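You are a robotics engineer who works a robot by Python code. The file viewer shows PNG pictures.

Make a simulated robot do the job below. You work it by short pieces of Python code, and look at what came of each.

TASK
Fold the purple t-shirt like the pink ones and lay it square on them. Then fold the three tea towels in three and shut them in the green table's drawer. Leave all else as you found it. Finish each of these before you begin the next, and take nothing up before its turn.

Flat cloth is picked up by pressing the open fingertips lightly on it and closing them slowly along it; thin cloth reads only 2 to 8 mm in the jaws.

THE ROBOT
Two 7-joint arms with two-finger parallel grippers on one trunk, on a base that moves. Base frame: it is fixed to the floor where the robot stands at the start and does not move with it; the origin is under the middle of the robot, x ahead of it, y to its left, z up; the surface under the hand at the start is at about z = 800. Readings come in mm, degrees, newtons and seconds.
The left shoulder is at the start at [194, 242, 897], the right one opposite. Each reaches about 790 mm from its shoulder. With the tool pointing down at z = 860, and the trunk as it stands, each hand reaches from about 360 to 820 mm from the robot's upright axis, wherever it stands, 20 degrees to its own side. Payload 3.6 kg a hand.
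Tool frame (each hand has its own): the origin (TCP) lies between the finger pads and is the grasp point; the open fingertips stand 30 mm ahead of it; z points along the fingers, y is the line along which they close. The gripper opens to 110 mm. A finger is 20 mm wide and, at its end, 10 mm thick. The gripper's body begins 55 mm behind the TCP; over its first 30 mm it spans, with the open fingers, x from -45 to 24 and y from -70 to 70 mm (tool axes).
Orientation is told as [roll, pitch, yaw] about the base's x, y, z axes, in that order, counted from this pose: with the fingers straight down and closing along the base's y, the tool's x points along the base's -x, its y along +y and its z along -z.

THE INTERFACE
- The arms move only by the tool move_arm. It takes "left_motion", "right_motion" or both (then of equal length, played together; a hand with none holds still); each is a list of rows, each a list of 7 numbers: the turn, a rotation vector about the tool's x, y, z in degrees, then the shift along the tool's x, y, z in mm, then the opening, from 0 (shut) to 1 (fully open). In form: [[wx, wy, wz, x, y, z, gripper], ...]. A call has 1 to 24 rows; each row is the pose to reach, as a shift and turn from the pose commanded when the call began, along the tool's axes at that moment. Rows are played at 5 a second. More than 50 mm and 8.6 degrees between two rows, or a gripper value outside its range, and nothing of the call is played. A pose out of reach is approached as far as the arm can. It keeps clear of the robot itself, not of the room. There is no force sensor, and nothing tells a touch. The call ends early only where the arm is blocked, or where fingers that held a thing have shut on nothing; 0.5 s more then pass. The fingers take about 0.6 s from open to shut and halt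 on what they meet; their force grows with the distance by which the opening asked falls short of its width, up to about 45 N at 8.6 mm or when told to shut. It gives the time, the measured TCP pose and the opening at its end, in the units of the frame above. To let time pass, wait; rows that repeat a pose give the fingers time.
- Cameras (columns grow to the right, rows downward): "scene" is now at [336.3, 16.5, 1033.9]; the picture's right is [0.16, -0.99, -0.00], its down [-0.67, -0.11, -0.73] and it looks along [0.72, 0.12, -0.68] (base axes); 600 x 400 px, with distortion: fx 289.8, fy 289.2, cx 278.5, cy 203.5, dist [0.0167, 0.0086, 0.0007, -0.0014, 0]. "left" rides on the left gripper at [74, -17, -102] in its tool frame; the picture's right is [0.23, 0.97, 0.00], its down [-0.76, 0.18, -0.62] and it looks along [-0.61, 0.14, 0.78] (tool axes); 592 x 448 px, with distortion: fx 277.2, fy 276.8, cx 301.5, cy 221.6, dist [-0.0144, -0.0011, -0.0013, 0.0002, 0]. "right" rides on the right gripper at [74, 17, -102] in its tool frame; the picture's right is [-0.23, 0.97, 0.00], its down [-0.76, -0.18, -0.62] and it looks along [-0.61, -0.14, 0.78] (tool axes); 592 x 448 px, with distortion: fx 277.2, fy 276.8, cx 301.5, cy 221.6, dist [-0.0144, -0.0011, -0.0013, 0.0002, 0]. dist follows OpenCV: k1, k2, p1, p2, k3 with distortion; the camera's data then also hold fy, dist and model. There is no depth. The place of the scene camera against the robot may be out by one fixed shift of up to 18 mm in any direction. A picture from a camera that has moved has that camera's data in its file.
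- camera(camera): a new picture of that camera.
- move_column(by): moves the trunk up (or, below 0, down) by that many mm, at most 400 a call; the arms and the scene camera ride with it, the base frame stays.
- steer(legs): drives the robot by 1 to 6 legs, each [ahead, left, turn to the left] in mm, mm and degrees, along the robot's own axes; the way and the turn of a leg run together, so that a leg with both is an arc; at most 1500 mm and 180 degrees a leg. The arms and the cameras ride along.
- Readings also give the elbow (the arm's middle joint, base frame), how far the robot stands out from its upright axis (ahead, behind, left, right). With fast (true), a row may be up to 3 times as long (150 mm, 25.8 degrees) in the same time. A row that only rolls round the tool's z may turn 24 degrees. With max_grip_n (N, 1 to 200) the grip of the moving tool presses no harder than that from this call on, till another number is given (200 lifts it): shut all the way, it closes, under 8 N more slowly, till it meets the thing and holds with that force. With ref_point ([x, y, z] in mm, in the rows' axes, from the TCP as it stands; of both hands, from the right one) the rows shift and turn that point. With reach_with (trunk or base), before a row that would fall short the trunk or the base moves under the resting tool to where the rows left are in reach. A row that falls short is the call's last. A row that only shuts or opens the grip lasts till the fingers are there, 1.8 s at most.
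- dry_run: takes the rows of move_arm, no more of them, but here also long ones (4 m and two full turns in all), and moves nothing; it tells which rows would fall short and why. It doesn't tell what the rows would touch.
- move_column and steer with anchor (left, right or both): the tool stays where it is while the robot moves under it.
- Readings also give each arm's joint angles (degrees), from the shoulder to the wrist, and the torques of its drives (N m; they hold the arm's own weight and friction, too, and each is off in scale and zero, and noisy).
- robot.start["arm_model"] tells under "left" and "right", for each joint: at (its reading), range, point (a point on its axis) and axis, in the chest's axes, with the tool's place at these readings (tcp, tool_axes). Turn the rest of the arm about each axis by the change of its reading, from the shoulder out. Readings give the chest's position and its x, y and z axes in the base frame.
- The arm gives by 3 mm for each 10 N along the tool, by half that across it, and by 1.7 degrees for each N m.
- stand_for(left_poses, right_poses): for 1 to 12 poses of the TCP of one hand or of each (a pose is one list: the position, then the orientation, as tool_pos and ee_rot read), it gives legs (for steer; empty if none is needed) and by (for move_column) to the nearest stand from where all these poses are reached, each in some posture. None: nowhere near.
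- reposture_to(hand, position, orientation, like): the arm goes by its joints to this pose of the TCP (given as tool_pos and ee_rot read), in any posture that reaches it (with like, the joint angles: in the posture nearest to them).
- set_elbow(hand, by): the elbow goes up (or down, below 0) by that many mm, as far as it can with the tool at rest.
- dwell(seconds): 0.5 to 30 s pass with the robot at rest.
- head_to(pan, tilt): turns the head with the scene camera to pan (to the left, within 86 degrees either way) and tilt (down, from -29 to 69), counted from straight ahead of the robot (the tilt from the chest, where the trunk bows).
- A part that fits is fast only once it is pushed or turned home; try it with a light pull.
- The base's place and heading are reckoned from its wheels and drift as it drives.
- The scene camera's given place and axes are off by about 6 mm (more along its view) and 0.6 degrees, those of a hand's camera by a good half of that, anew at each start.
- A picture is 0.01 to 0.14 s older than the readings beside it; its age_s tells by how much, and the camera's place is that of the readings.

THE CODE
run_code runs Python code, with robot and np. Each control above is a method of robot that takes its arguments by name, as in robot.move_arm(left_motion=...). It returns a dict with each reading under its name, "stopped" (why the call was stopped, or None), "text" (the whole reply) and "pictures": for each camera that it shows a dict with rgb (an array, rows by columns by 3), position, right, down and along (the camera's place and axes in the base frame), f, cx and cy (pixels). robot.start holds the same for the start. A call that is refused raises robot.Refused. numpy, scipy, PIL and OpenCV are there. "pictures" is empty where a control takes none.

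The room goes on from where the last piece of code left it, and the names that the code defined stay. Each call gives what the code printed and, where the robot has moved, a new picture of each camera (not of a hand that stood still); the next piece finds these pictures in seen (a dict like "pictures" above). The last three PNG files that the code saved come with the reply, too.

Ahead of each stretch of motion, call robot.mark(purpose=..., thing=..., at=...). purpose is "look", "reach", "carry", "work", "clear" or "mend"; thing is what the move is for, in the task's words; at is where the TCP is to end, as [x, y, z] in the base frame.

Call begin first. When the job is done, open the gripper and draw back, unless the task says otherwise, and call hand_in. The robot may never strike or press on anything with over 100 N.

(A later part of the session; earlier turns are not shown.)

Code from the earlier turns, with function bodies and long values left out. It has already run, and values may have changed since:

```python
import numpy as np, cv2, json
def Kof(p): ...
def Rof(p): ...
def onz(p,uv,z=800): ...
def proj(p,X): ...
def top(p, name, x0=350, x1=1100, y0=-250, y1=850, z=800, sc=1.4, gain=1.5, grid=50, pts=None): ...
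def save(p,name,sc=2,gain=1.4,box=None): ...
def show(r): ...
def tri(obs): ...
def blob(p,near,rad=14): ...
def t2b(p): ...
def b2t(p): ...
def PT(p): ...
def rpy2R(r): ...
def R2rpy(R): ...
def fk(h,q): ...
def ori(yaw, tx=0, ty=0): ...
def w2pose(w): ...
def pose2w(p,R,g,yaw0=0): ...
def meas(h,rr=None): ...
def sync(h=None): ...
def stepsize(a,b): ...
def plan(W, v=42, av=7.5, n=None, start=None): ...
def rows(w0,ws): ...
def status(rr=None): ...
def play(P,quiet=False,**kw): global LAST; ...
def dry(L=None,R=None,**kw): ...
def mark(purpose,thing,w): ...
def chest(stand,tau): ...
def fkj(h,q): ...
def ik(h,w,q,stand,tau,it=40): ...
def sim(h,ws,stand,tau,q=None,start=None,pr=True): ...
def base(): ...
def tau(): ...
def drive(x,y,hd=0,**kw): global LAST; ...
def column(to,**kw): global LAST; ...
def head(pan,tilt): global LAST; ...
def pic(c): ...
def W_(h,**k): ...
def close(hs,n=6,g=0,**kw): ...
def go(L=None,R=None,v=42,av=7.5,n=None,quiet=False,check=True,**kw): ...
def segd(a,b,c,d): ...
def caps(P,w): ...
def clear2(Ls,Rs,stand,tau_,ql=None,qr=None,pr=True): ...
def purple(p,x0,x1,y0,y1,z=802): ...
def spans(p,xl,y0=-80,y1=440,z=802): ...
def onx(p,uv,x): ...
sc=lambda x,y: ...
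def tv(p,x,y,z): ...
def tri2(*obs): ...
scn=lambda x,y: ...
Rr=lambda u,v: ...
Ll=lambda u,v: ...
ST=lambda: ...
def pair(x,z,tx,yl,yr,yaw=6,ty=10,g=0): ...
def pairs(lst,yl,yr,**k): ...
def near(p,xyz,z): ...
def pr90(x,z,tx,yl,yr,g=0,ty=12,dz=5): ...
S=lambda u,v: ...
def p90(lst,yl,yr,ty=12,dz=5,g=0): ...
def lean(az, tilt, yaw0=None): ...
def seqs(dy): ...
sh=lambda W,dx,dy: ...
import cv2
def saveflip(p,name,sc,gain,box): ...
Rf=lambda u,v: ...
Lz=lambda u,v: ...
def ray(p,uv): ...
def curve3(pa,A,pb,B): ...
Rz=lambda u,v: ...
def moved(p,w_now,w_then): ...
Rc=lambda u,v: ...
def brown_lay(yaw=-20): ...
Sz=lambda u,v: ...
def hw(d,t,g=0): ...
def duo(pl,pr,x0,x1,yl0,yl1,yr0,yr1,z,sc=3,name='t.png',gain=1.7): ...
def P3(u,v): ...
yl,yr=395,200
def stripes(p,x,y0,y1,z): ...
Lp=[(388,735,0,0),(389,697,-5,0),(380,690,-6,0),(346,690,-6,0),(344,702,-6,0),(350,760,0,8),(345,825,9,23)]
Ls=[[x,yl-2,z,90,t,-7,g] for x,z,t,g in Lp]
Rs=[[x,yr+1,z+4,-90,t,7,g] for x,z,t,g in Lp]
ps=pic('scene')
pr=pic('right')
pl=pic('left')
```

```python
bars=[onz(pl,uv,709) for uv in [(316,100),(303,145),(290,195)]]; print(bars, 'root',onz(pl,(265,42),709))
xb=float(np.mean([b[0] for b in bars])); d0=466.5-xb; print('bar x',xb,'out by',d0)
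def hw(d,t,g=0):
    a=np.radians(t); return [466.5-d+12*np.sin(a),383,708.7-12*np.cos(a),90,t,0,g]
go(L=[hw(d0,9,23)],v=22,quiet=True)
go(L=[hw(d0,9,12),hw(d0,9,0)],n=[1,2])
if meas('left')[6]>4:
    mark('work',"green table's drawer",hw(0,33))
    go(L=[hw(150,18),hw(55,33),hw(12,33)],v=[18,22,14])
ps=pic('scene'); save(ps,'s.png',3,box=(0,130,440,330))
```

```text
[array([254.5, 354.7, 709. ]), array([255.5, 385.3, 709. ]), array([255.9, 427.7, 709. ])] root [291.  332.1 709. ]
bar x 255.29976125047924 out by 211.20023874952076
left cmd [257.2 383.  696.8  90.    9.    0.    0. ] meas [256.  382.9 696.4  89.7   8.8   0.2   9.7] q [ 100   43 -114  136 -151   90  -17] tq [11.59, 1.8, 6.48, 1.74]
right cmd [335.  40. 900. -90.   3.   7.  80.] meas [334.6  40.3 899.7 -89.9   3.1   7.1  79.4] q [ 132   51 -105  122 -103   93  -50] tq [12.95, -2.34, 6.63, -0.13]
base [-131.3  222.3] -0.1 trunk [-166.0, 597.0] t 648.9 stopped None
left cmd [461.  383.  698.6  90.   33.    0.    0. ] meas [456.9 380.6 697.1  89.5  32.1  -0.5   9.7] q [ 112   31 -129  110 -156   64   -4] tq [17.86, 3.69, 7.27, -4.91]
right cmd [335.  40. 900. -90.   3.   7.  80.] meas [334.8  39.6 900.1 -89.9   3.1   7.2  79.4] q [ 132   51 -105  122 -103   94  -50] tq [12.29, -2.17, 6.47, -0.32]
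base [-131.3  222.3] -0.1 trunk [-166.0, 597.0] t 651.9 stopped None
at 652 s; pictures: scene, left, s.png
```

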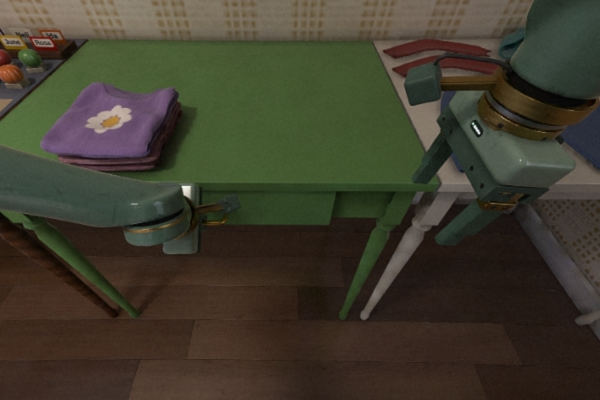

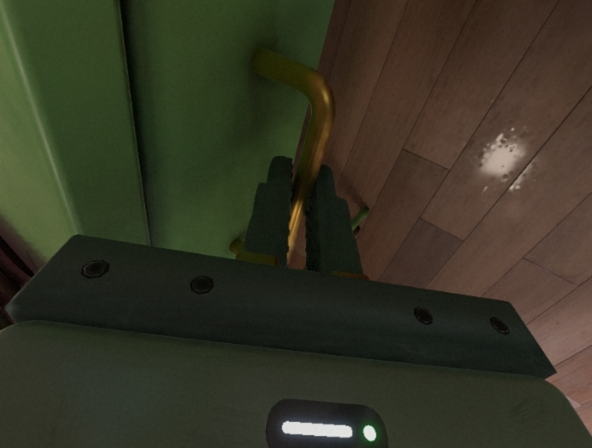

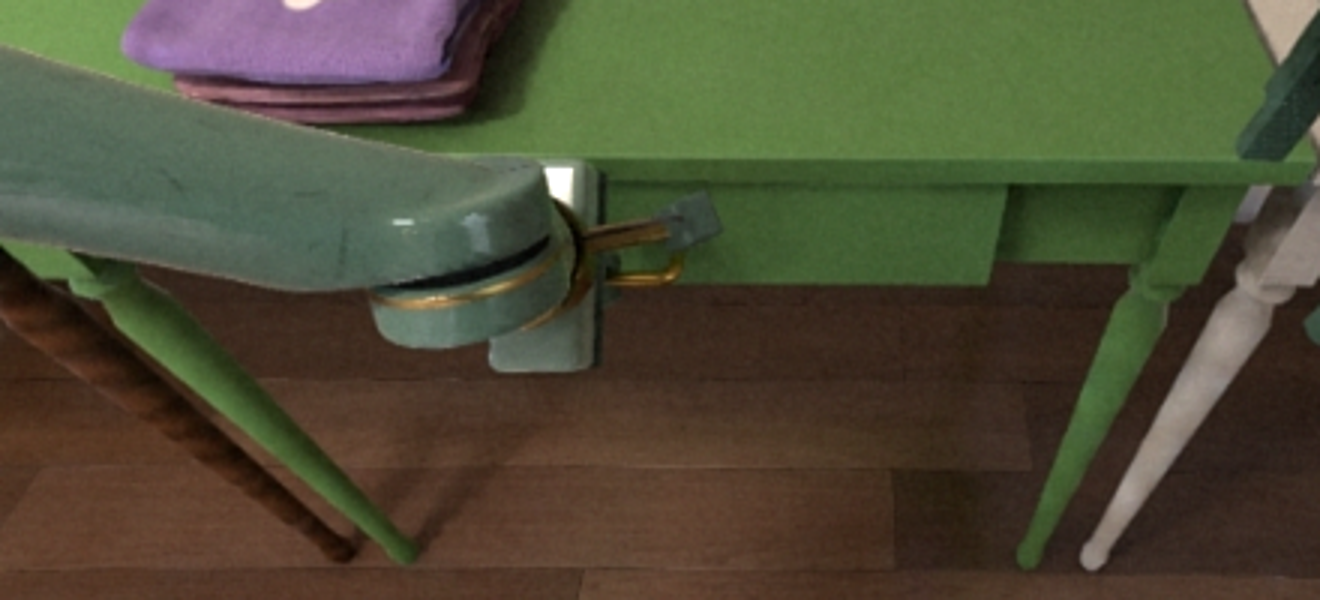

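```python
go(L=[[481.5,383,701,90,35,0,0]],n=[4])
ps=pic('scene'); save(ps,'s.png',3,box=(0,130,440,330))
```

```text
left cmd [481.5 383.  701.   90.   35.    0.    0. ] meas [474.5 380.4 697.1  89.4  33.7  -0.7   9.7] q [ 112   30 -128  106 -156   62   -5] tq [22.32, 3.66, 9.82, -7.09]
right cmd [335.  40. 900. -90.   3.   7.  80.] meas [334.5  40.  900.4 -89.9   3.2   7.2  79.4] q [ 132   51 -105  122 -103   94  -50] tq [12.57, -2.37, 6.59, -0.33]
base [-131.4  222.4] -0.1 trunk [-166.0, 597.0] t 653.0 stopped None
at 653 s; pictures: scene, left, s.png
```

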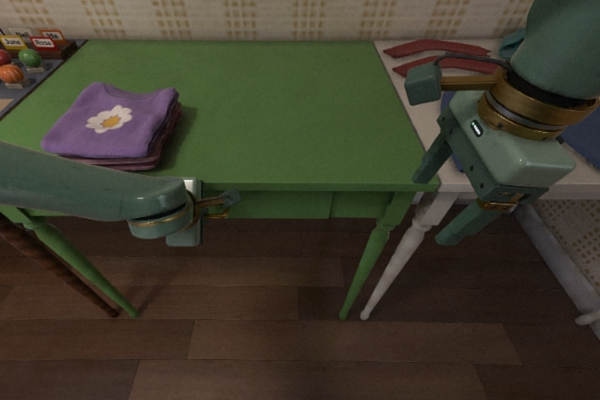

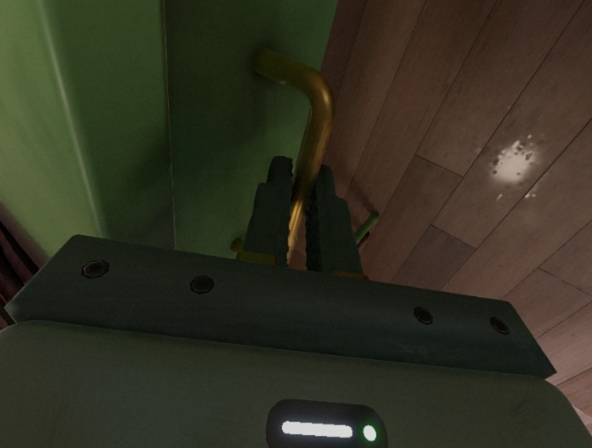

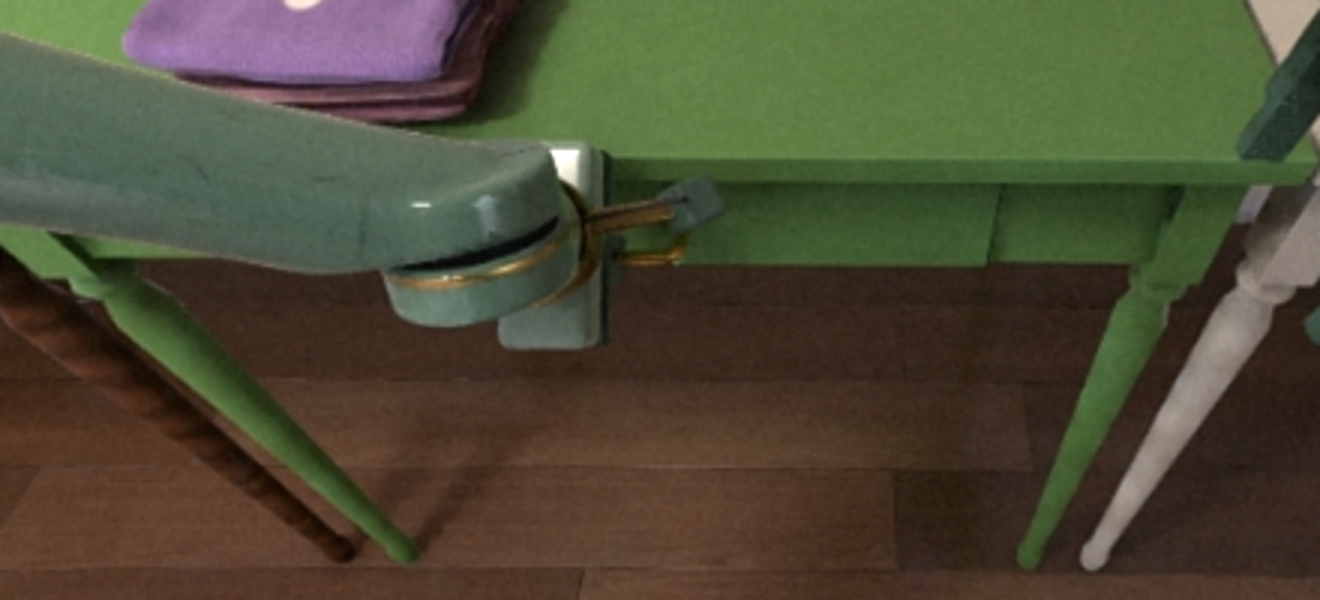

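```python
mark('clear',"green table's drawer handle",[330,420,880,90,5,0,110])
go(L=[[476,382,698.5,90,34,0,0],[475.5,382,698.5,90,34,0,23]],n=[1,2],quiet=True)
go(L=[[448,382,739,90,33,0,23],[390,395,815,90,20,0,50],[335,430,885,90,5,-5,110]],R=[W_('right',g=88),W_('right',g=100),W_('right',g=110)],v=[16,35,35])
ps=pic('scene'); save(ps,'s.png',2,gain=1.6)
top(ps,'t.png',440,780,380,700,z=862,sc=2.6,grid=20);
```

```text
left cmd [335. 430. 885.  90.   5.  -5. 110.] meas [334.9 429.  884.2  89.9   5.   -5.2 109.8] q [ 144   51 -122  125  -98   82  -48] tq [10.25, -2.94, 6.63, -2.54]
right cmd [335.  40. 900. -90.   3.   7. 110.] meas [335.1  40.2 899.7 -89.9   2.7   7.2 110. ] q [ 132   51 -105  122 -103   94  -50] tq [12.6, -1.94, 6.45, -0.43]
base [-131.3  222.3] -0.1 trunk [-166.0, 597.0] t 656.4 stopped None
at 656 s; pictures: scene, right, left, s.png, t.png
```

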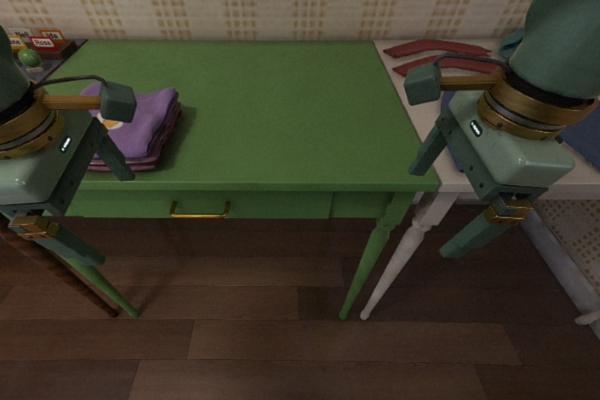

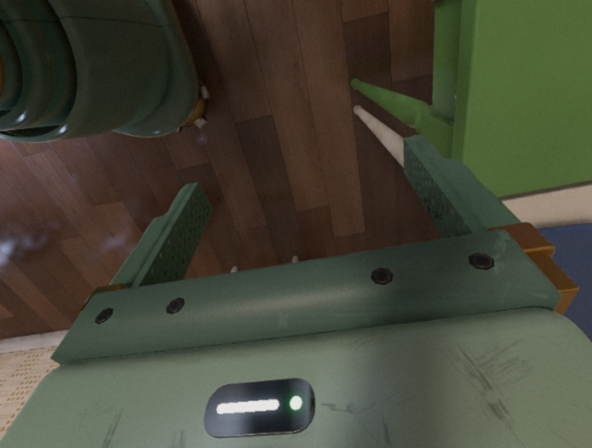

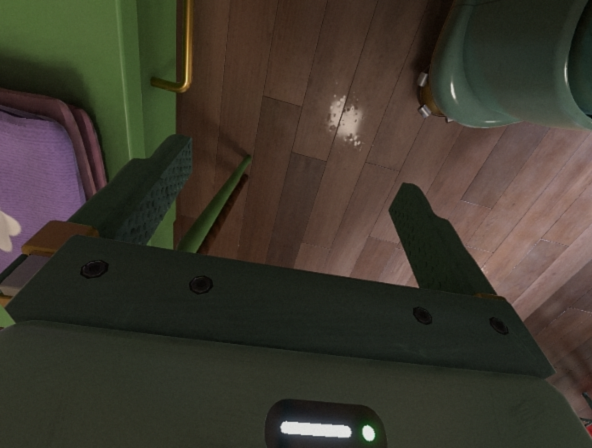

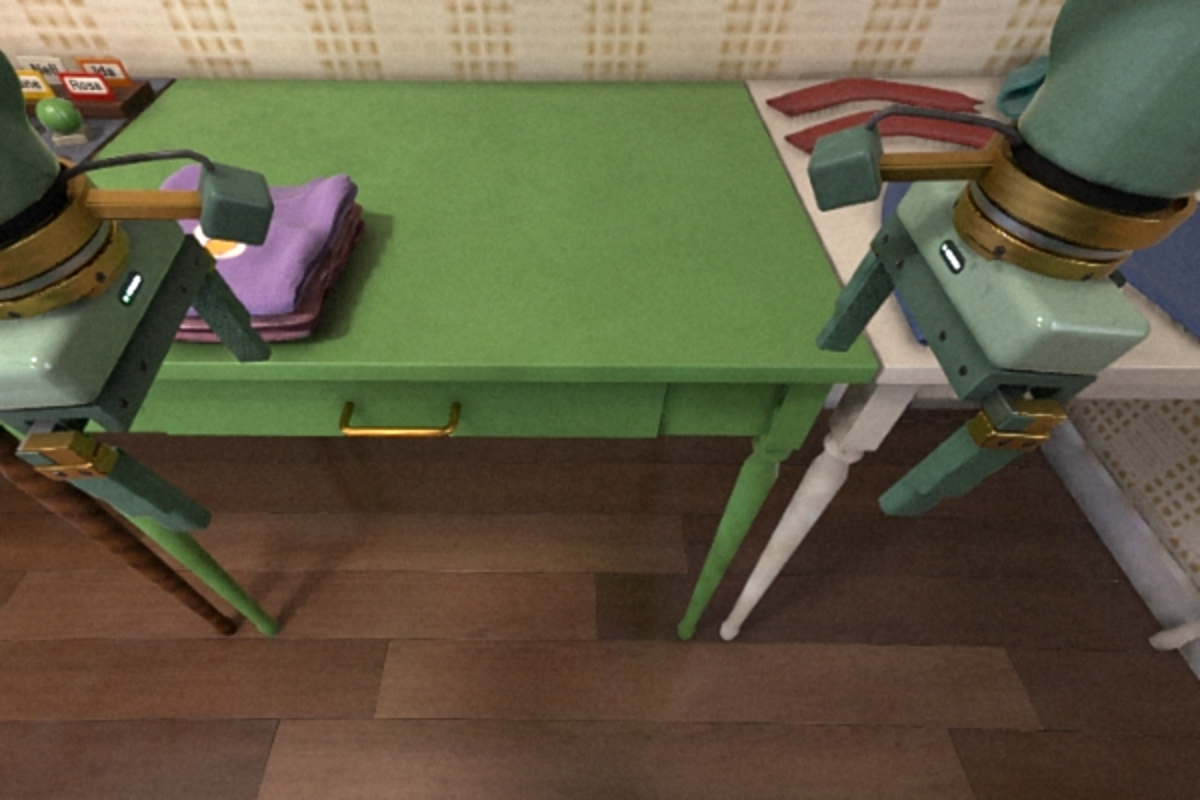

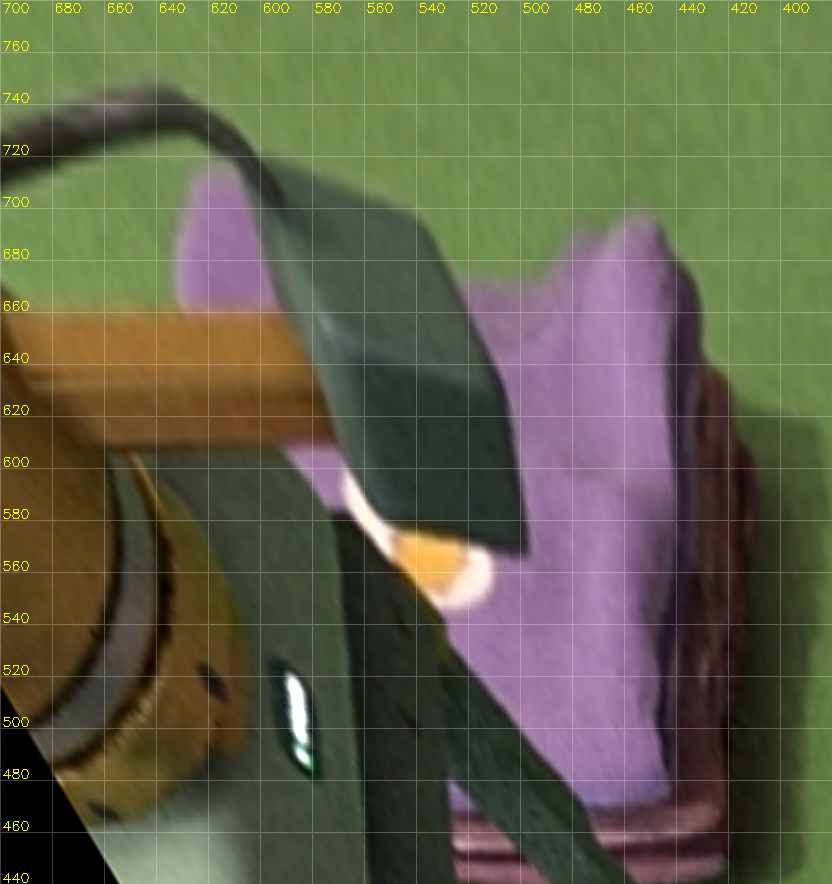

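Request:
hand_in()

```text
Handed in.
```

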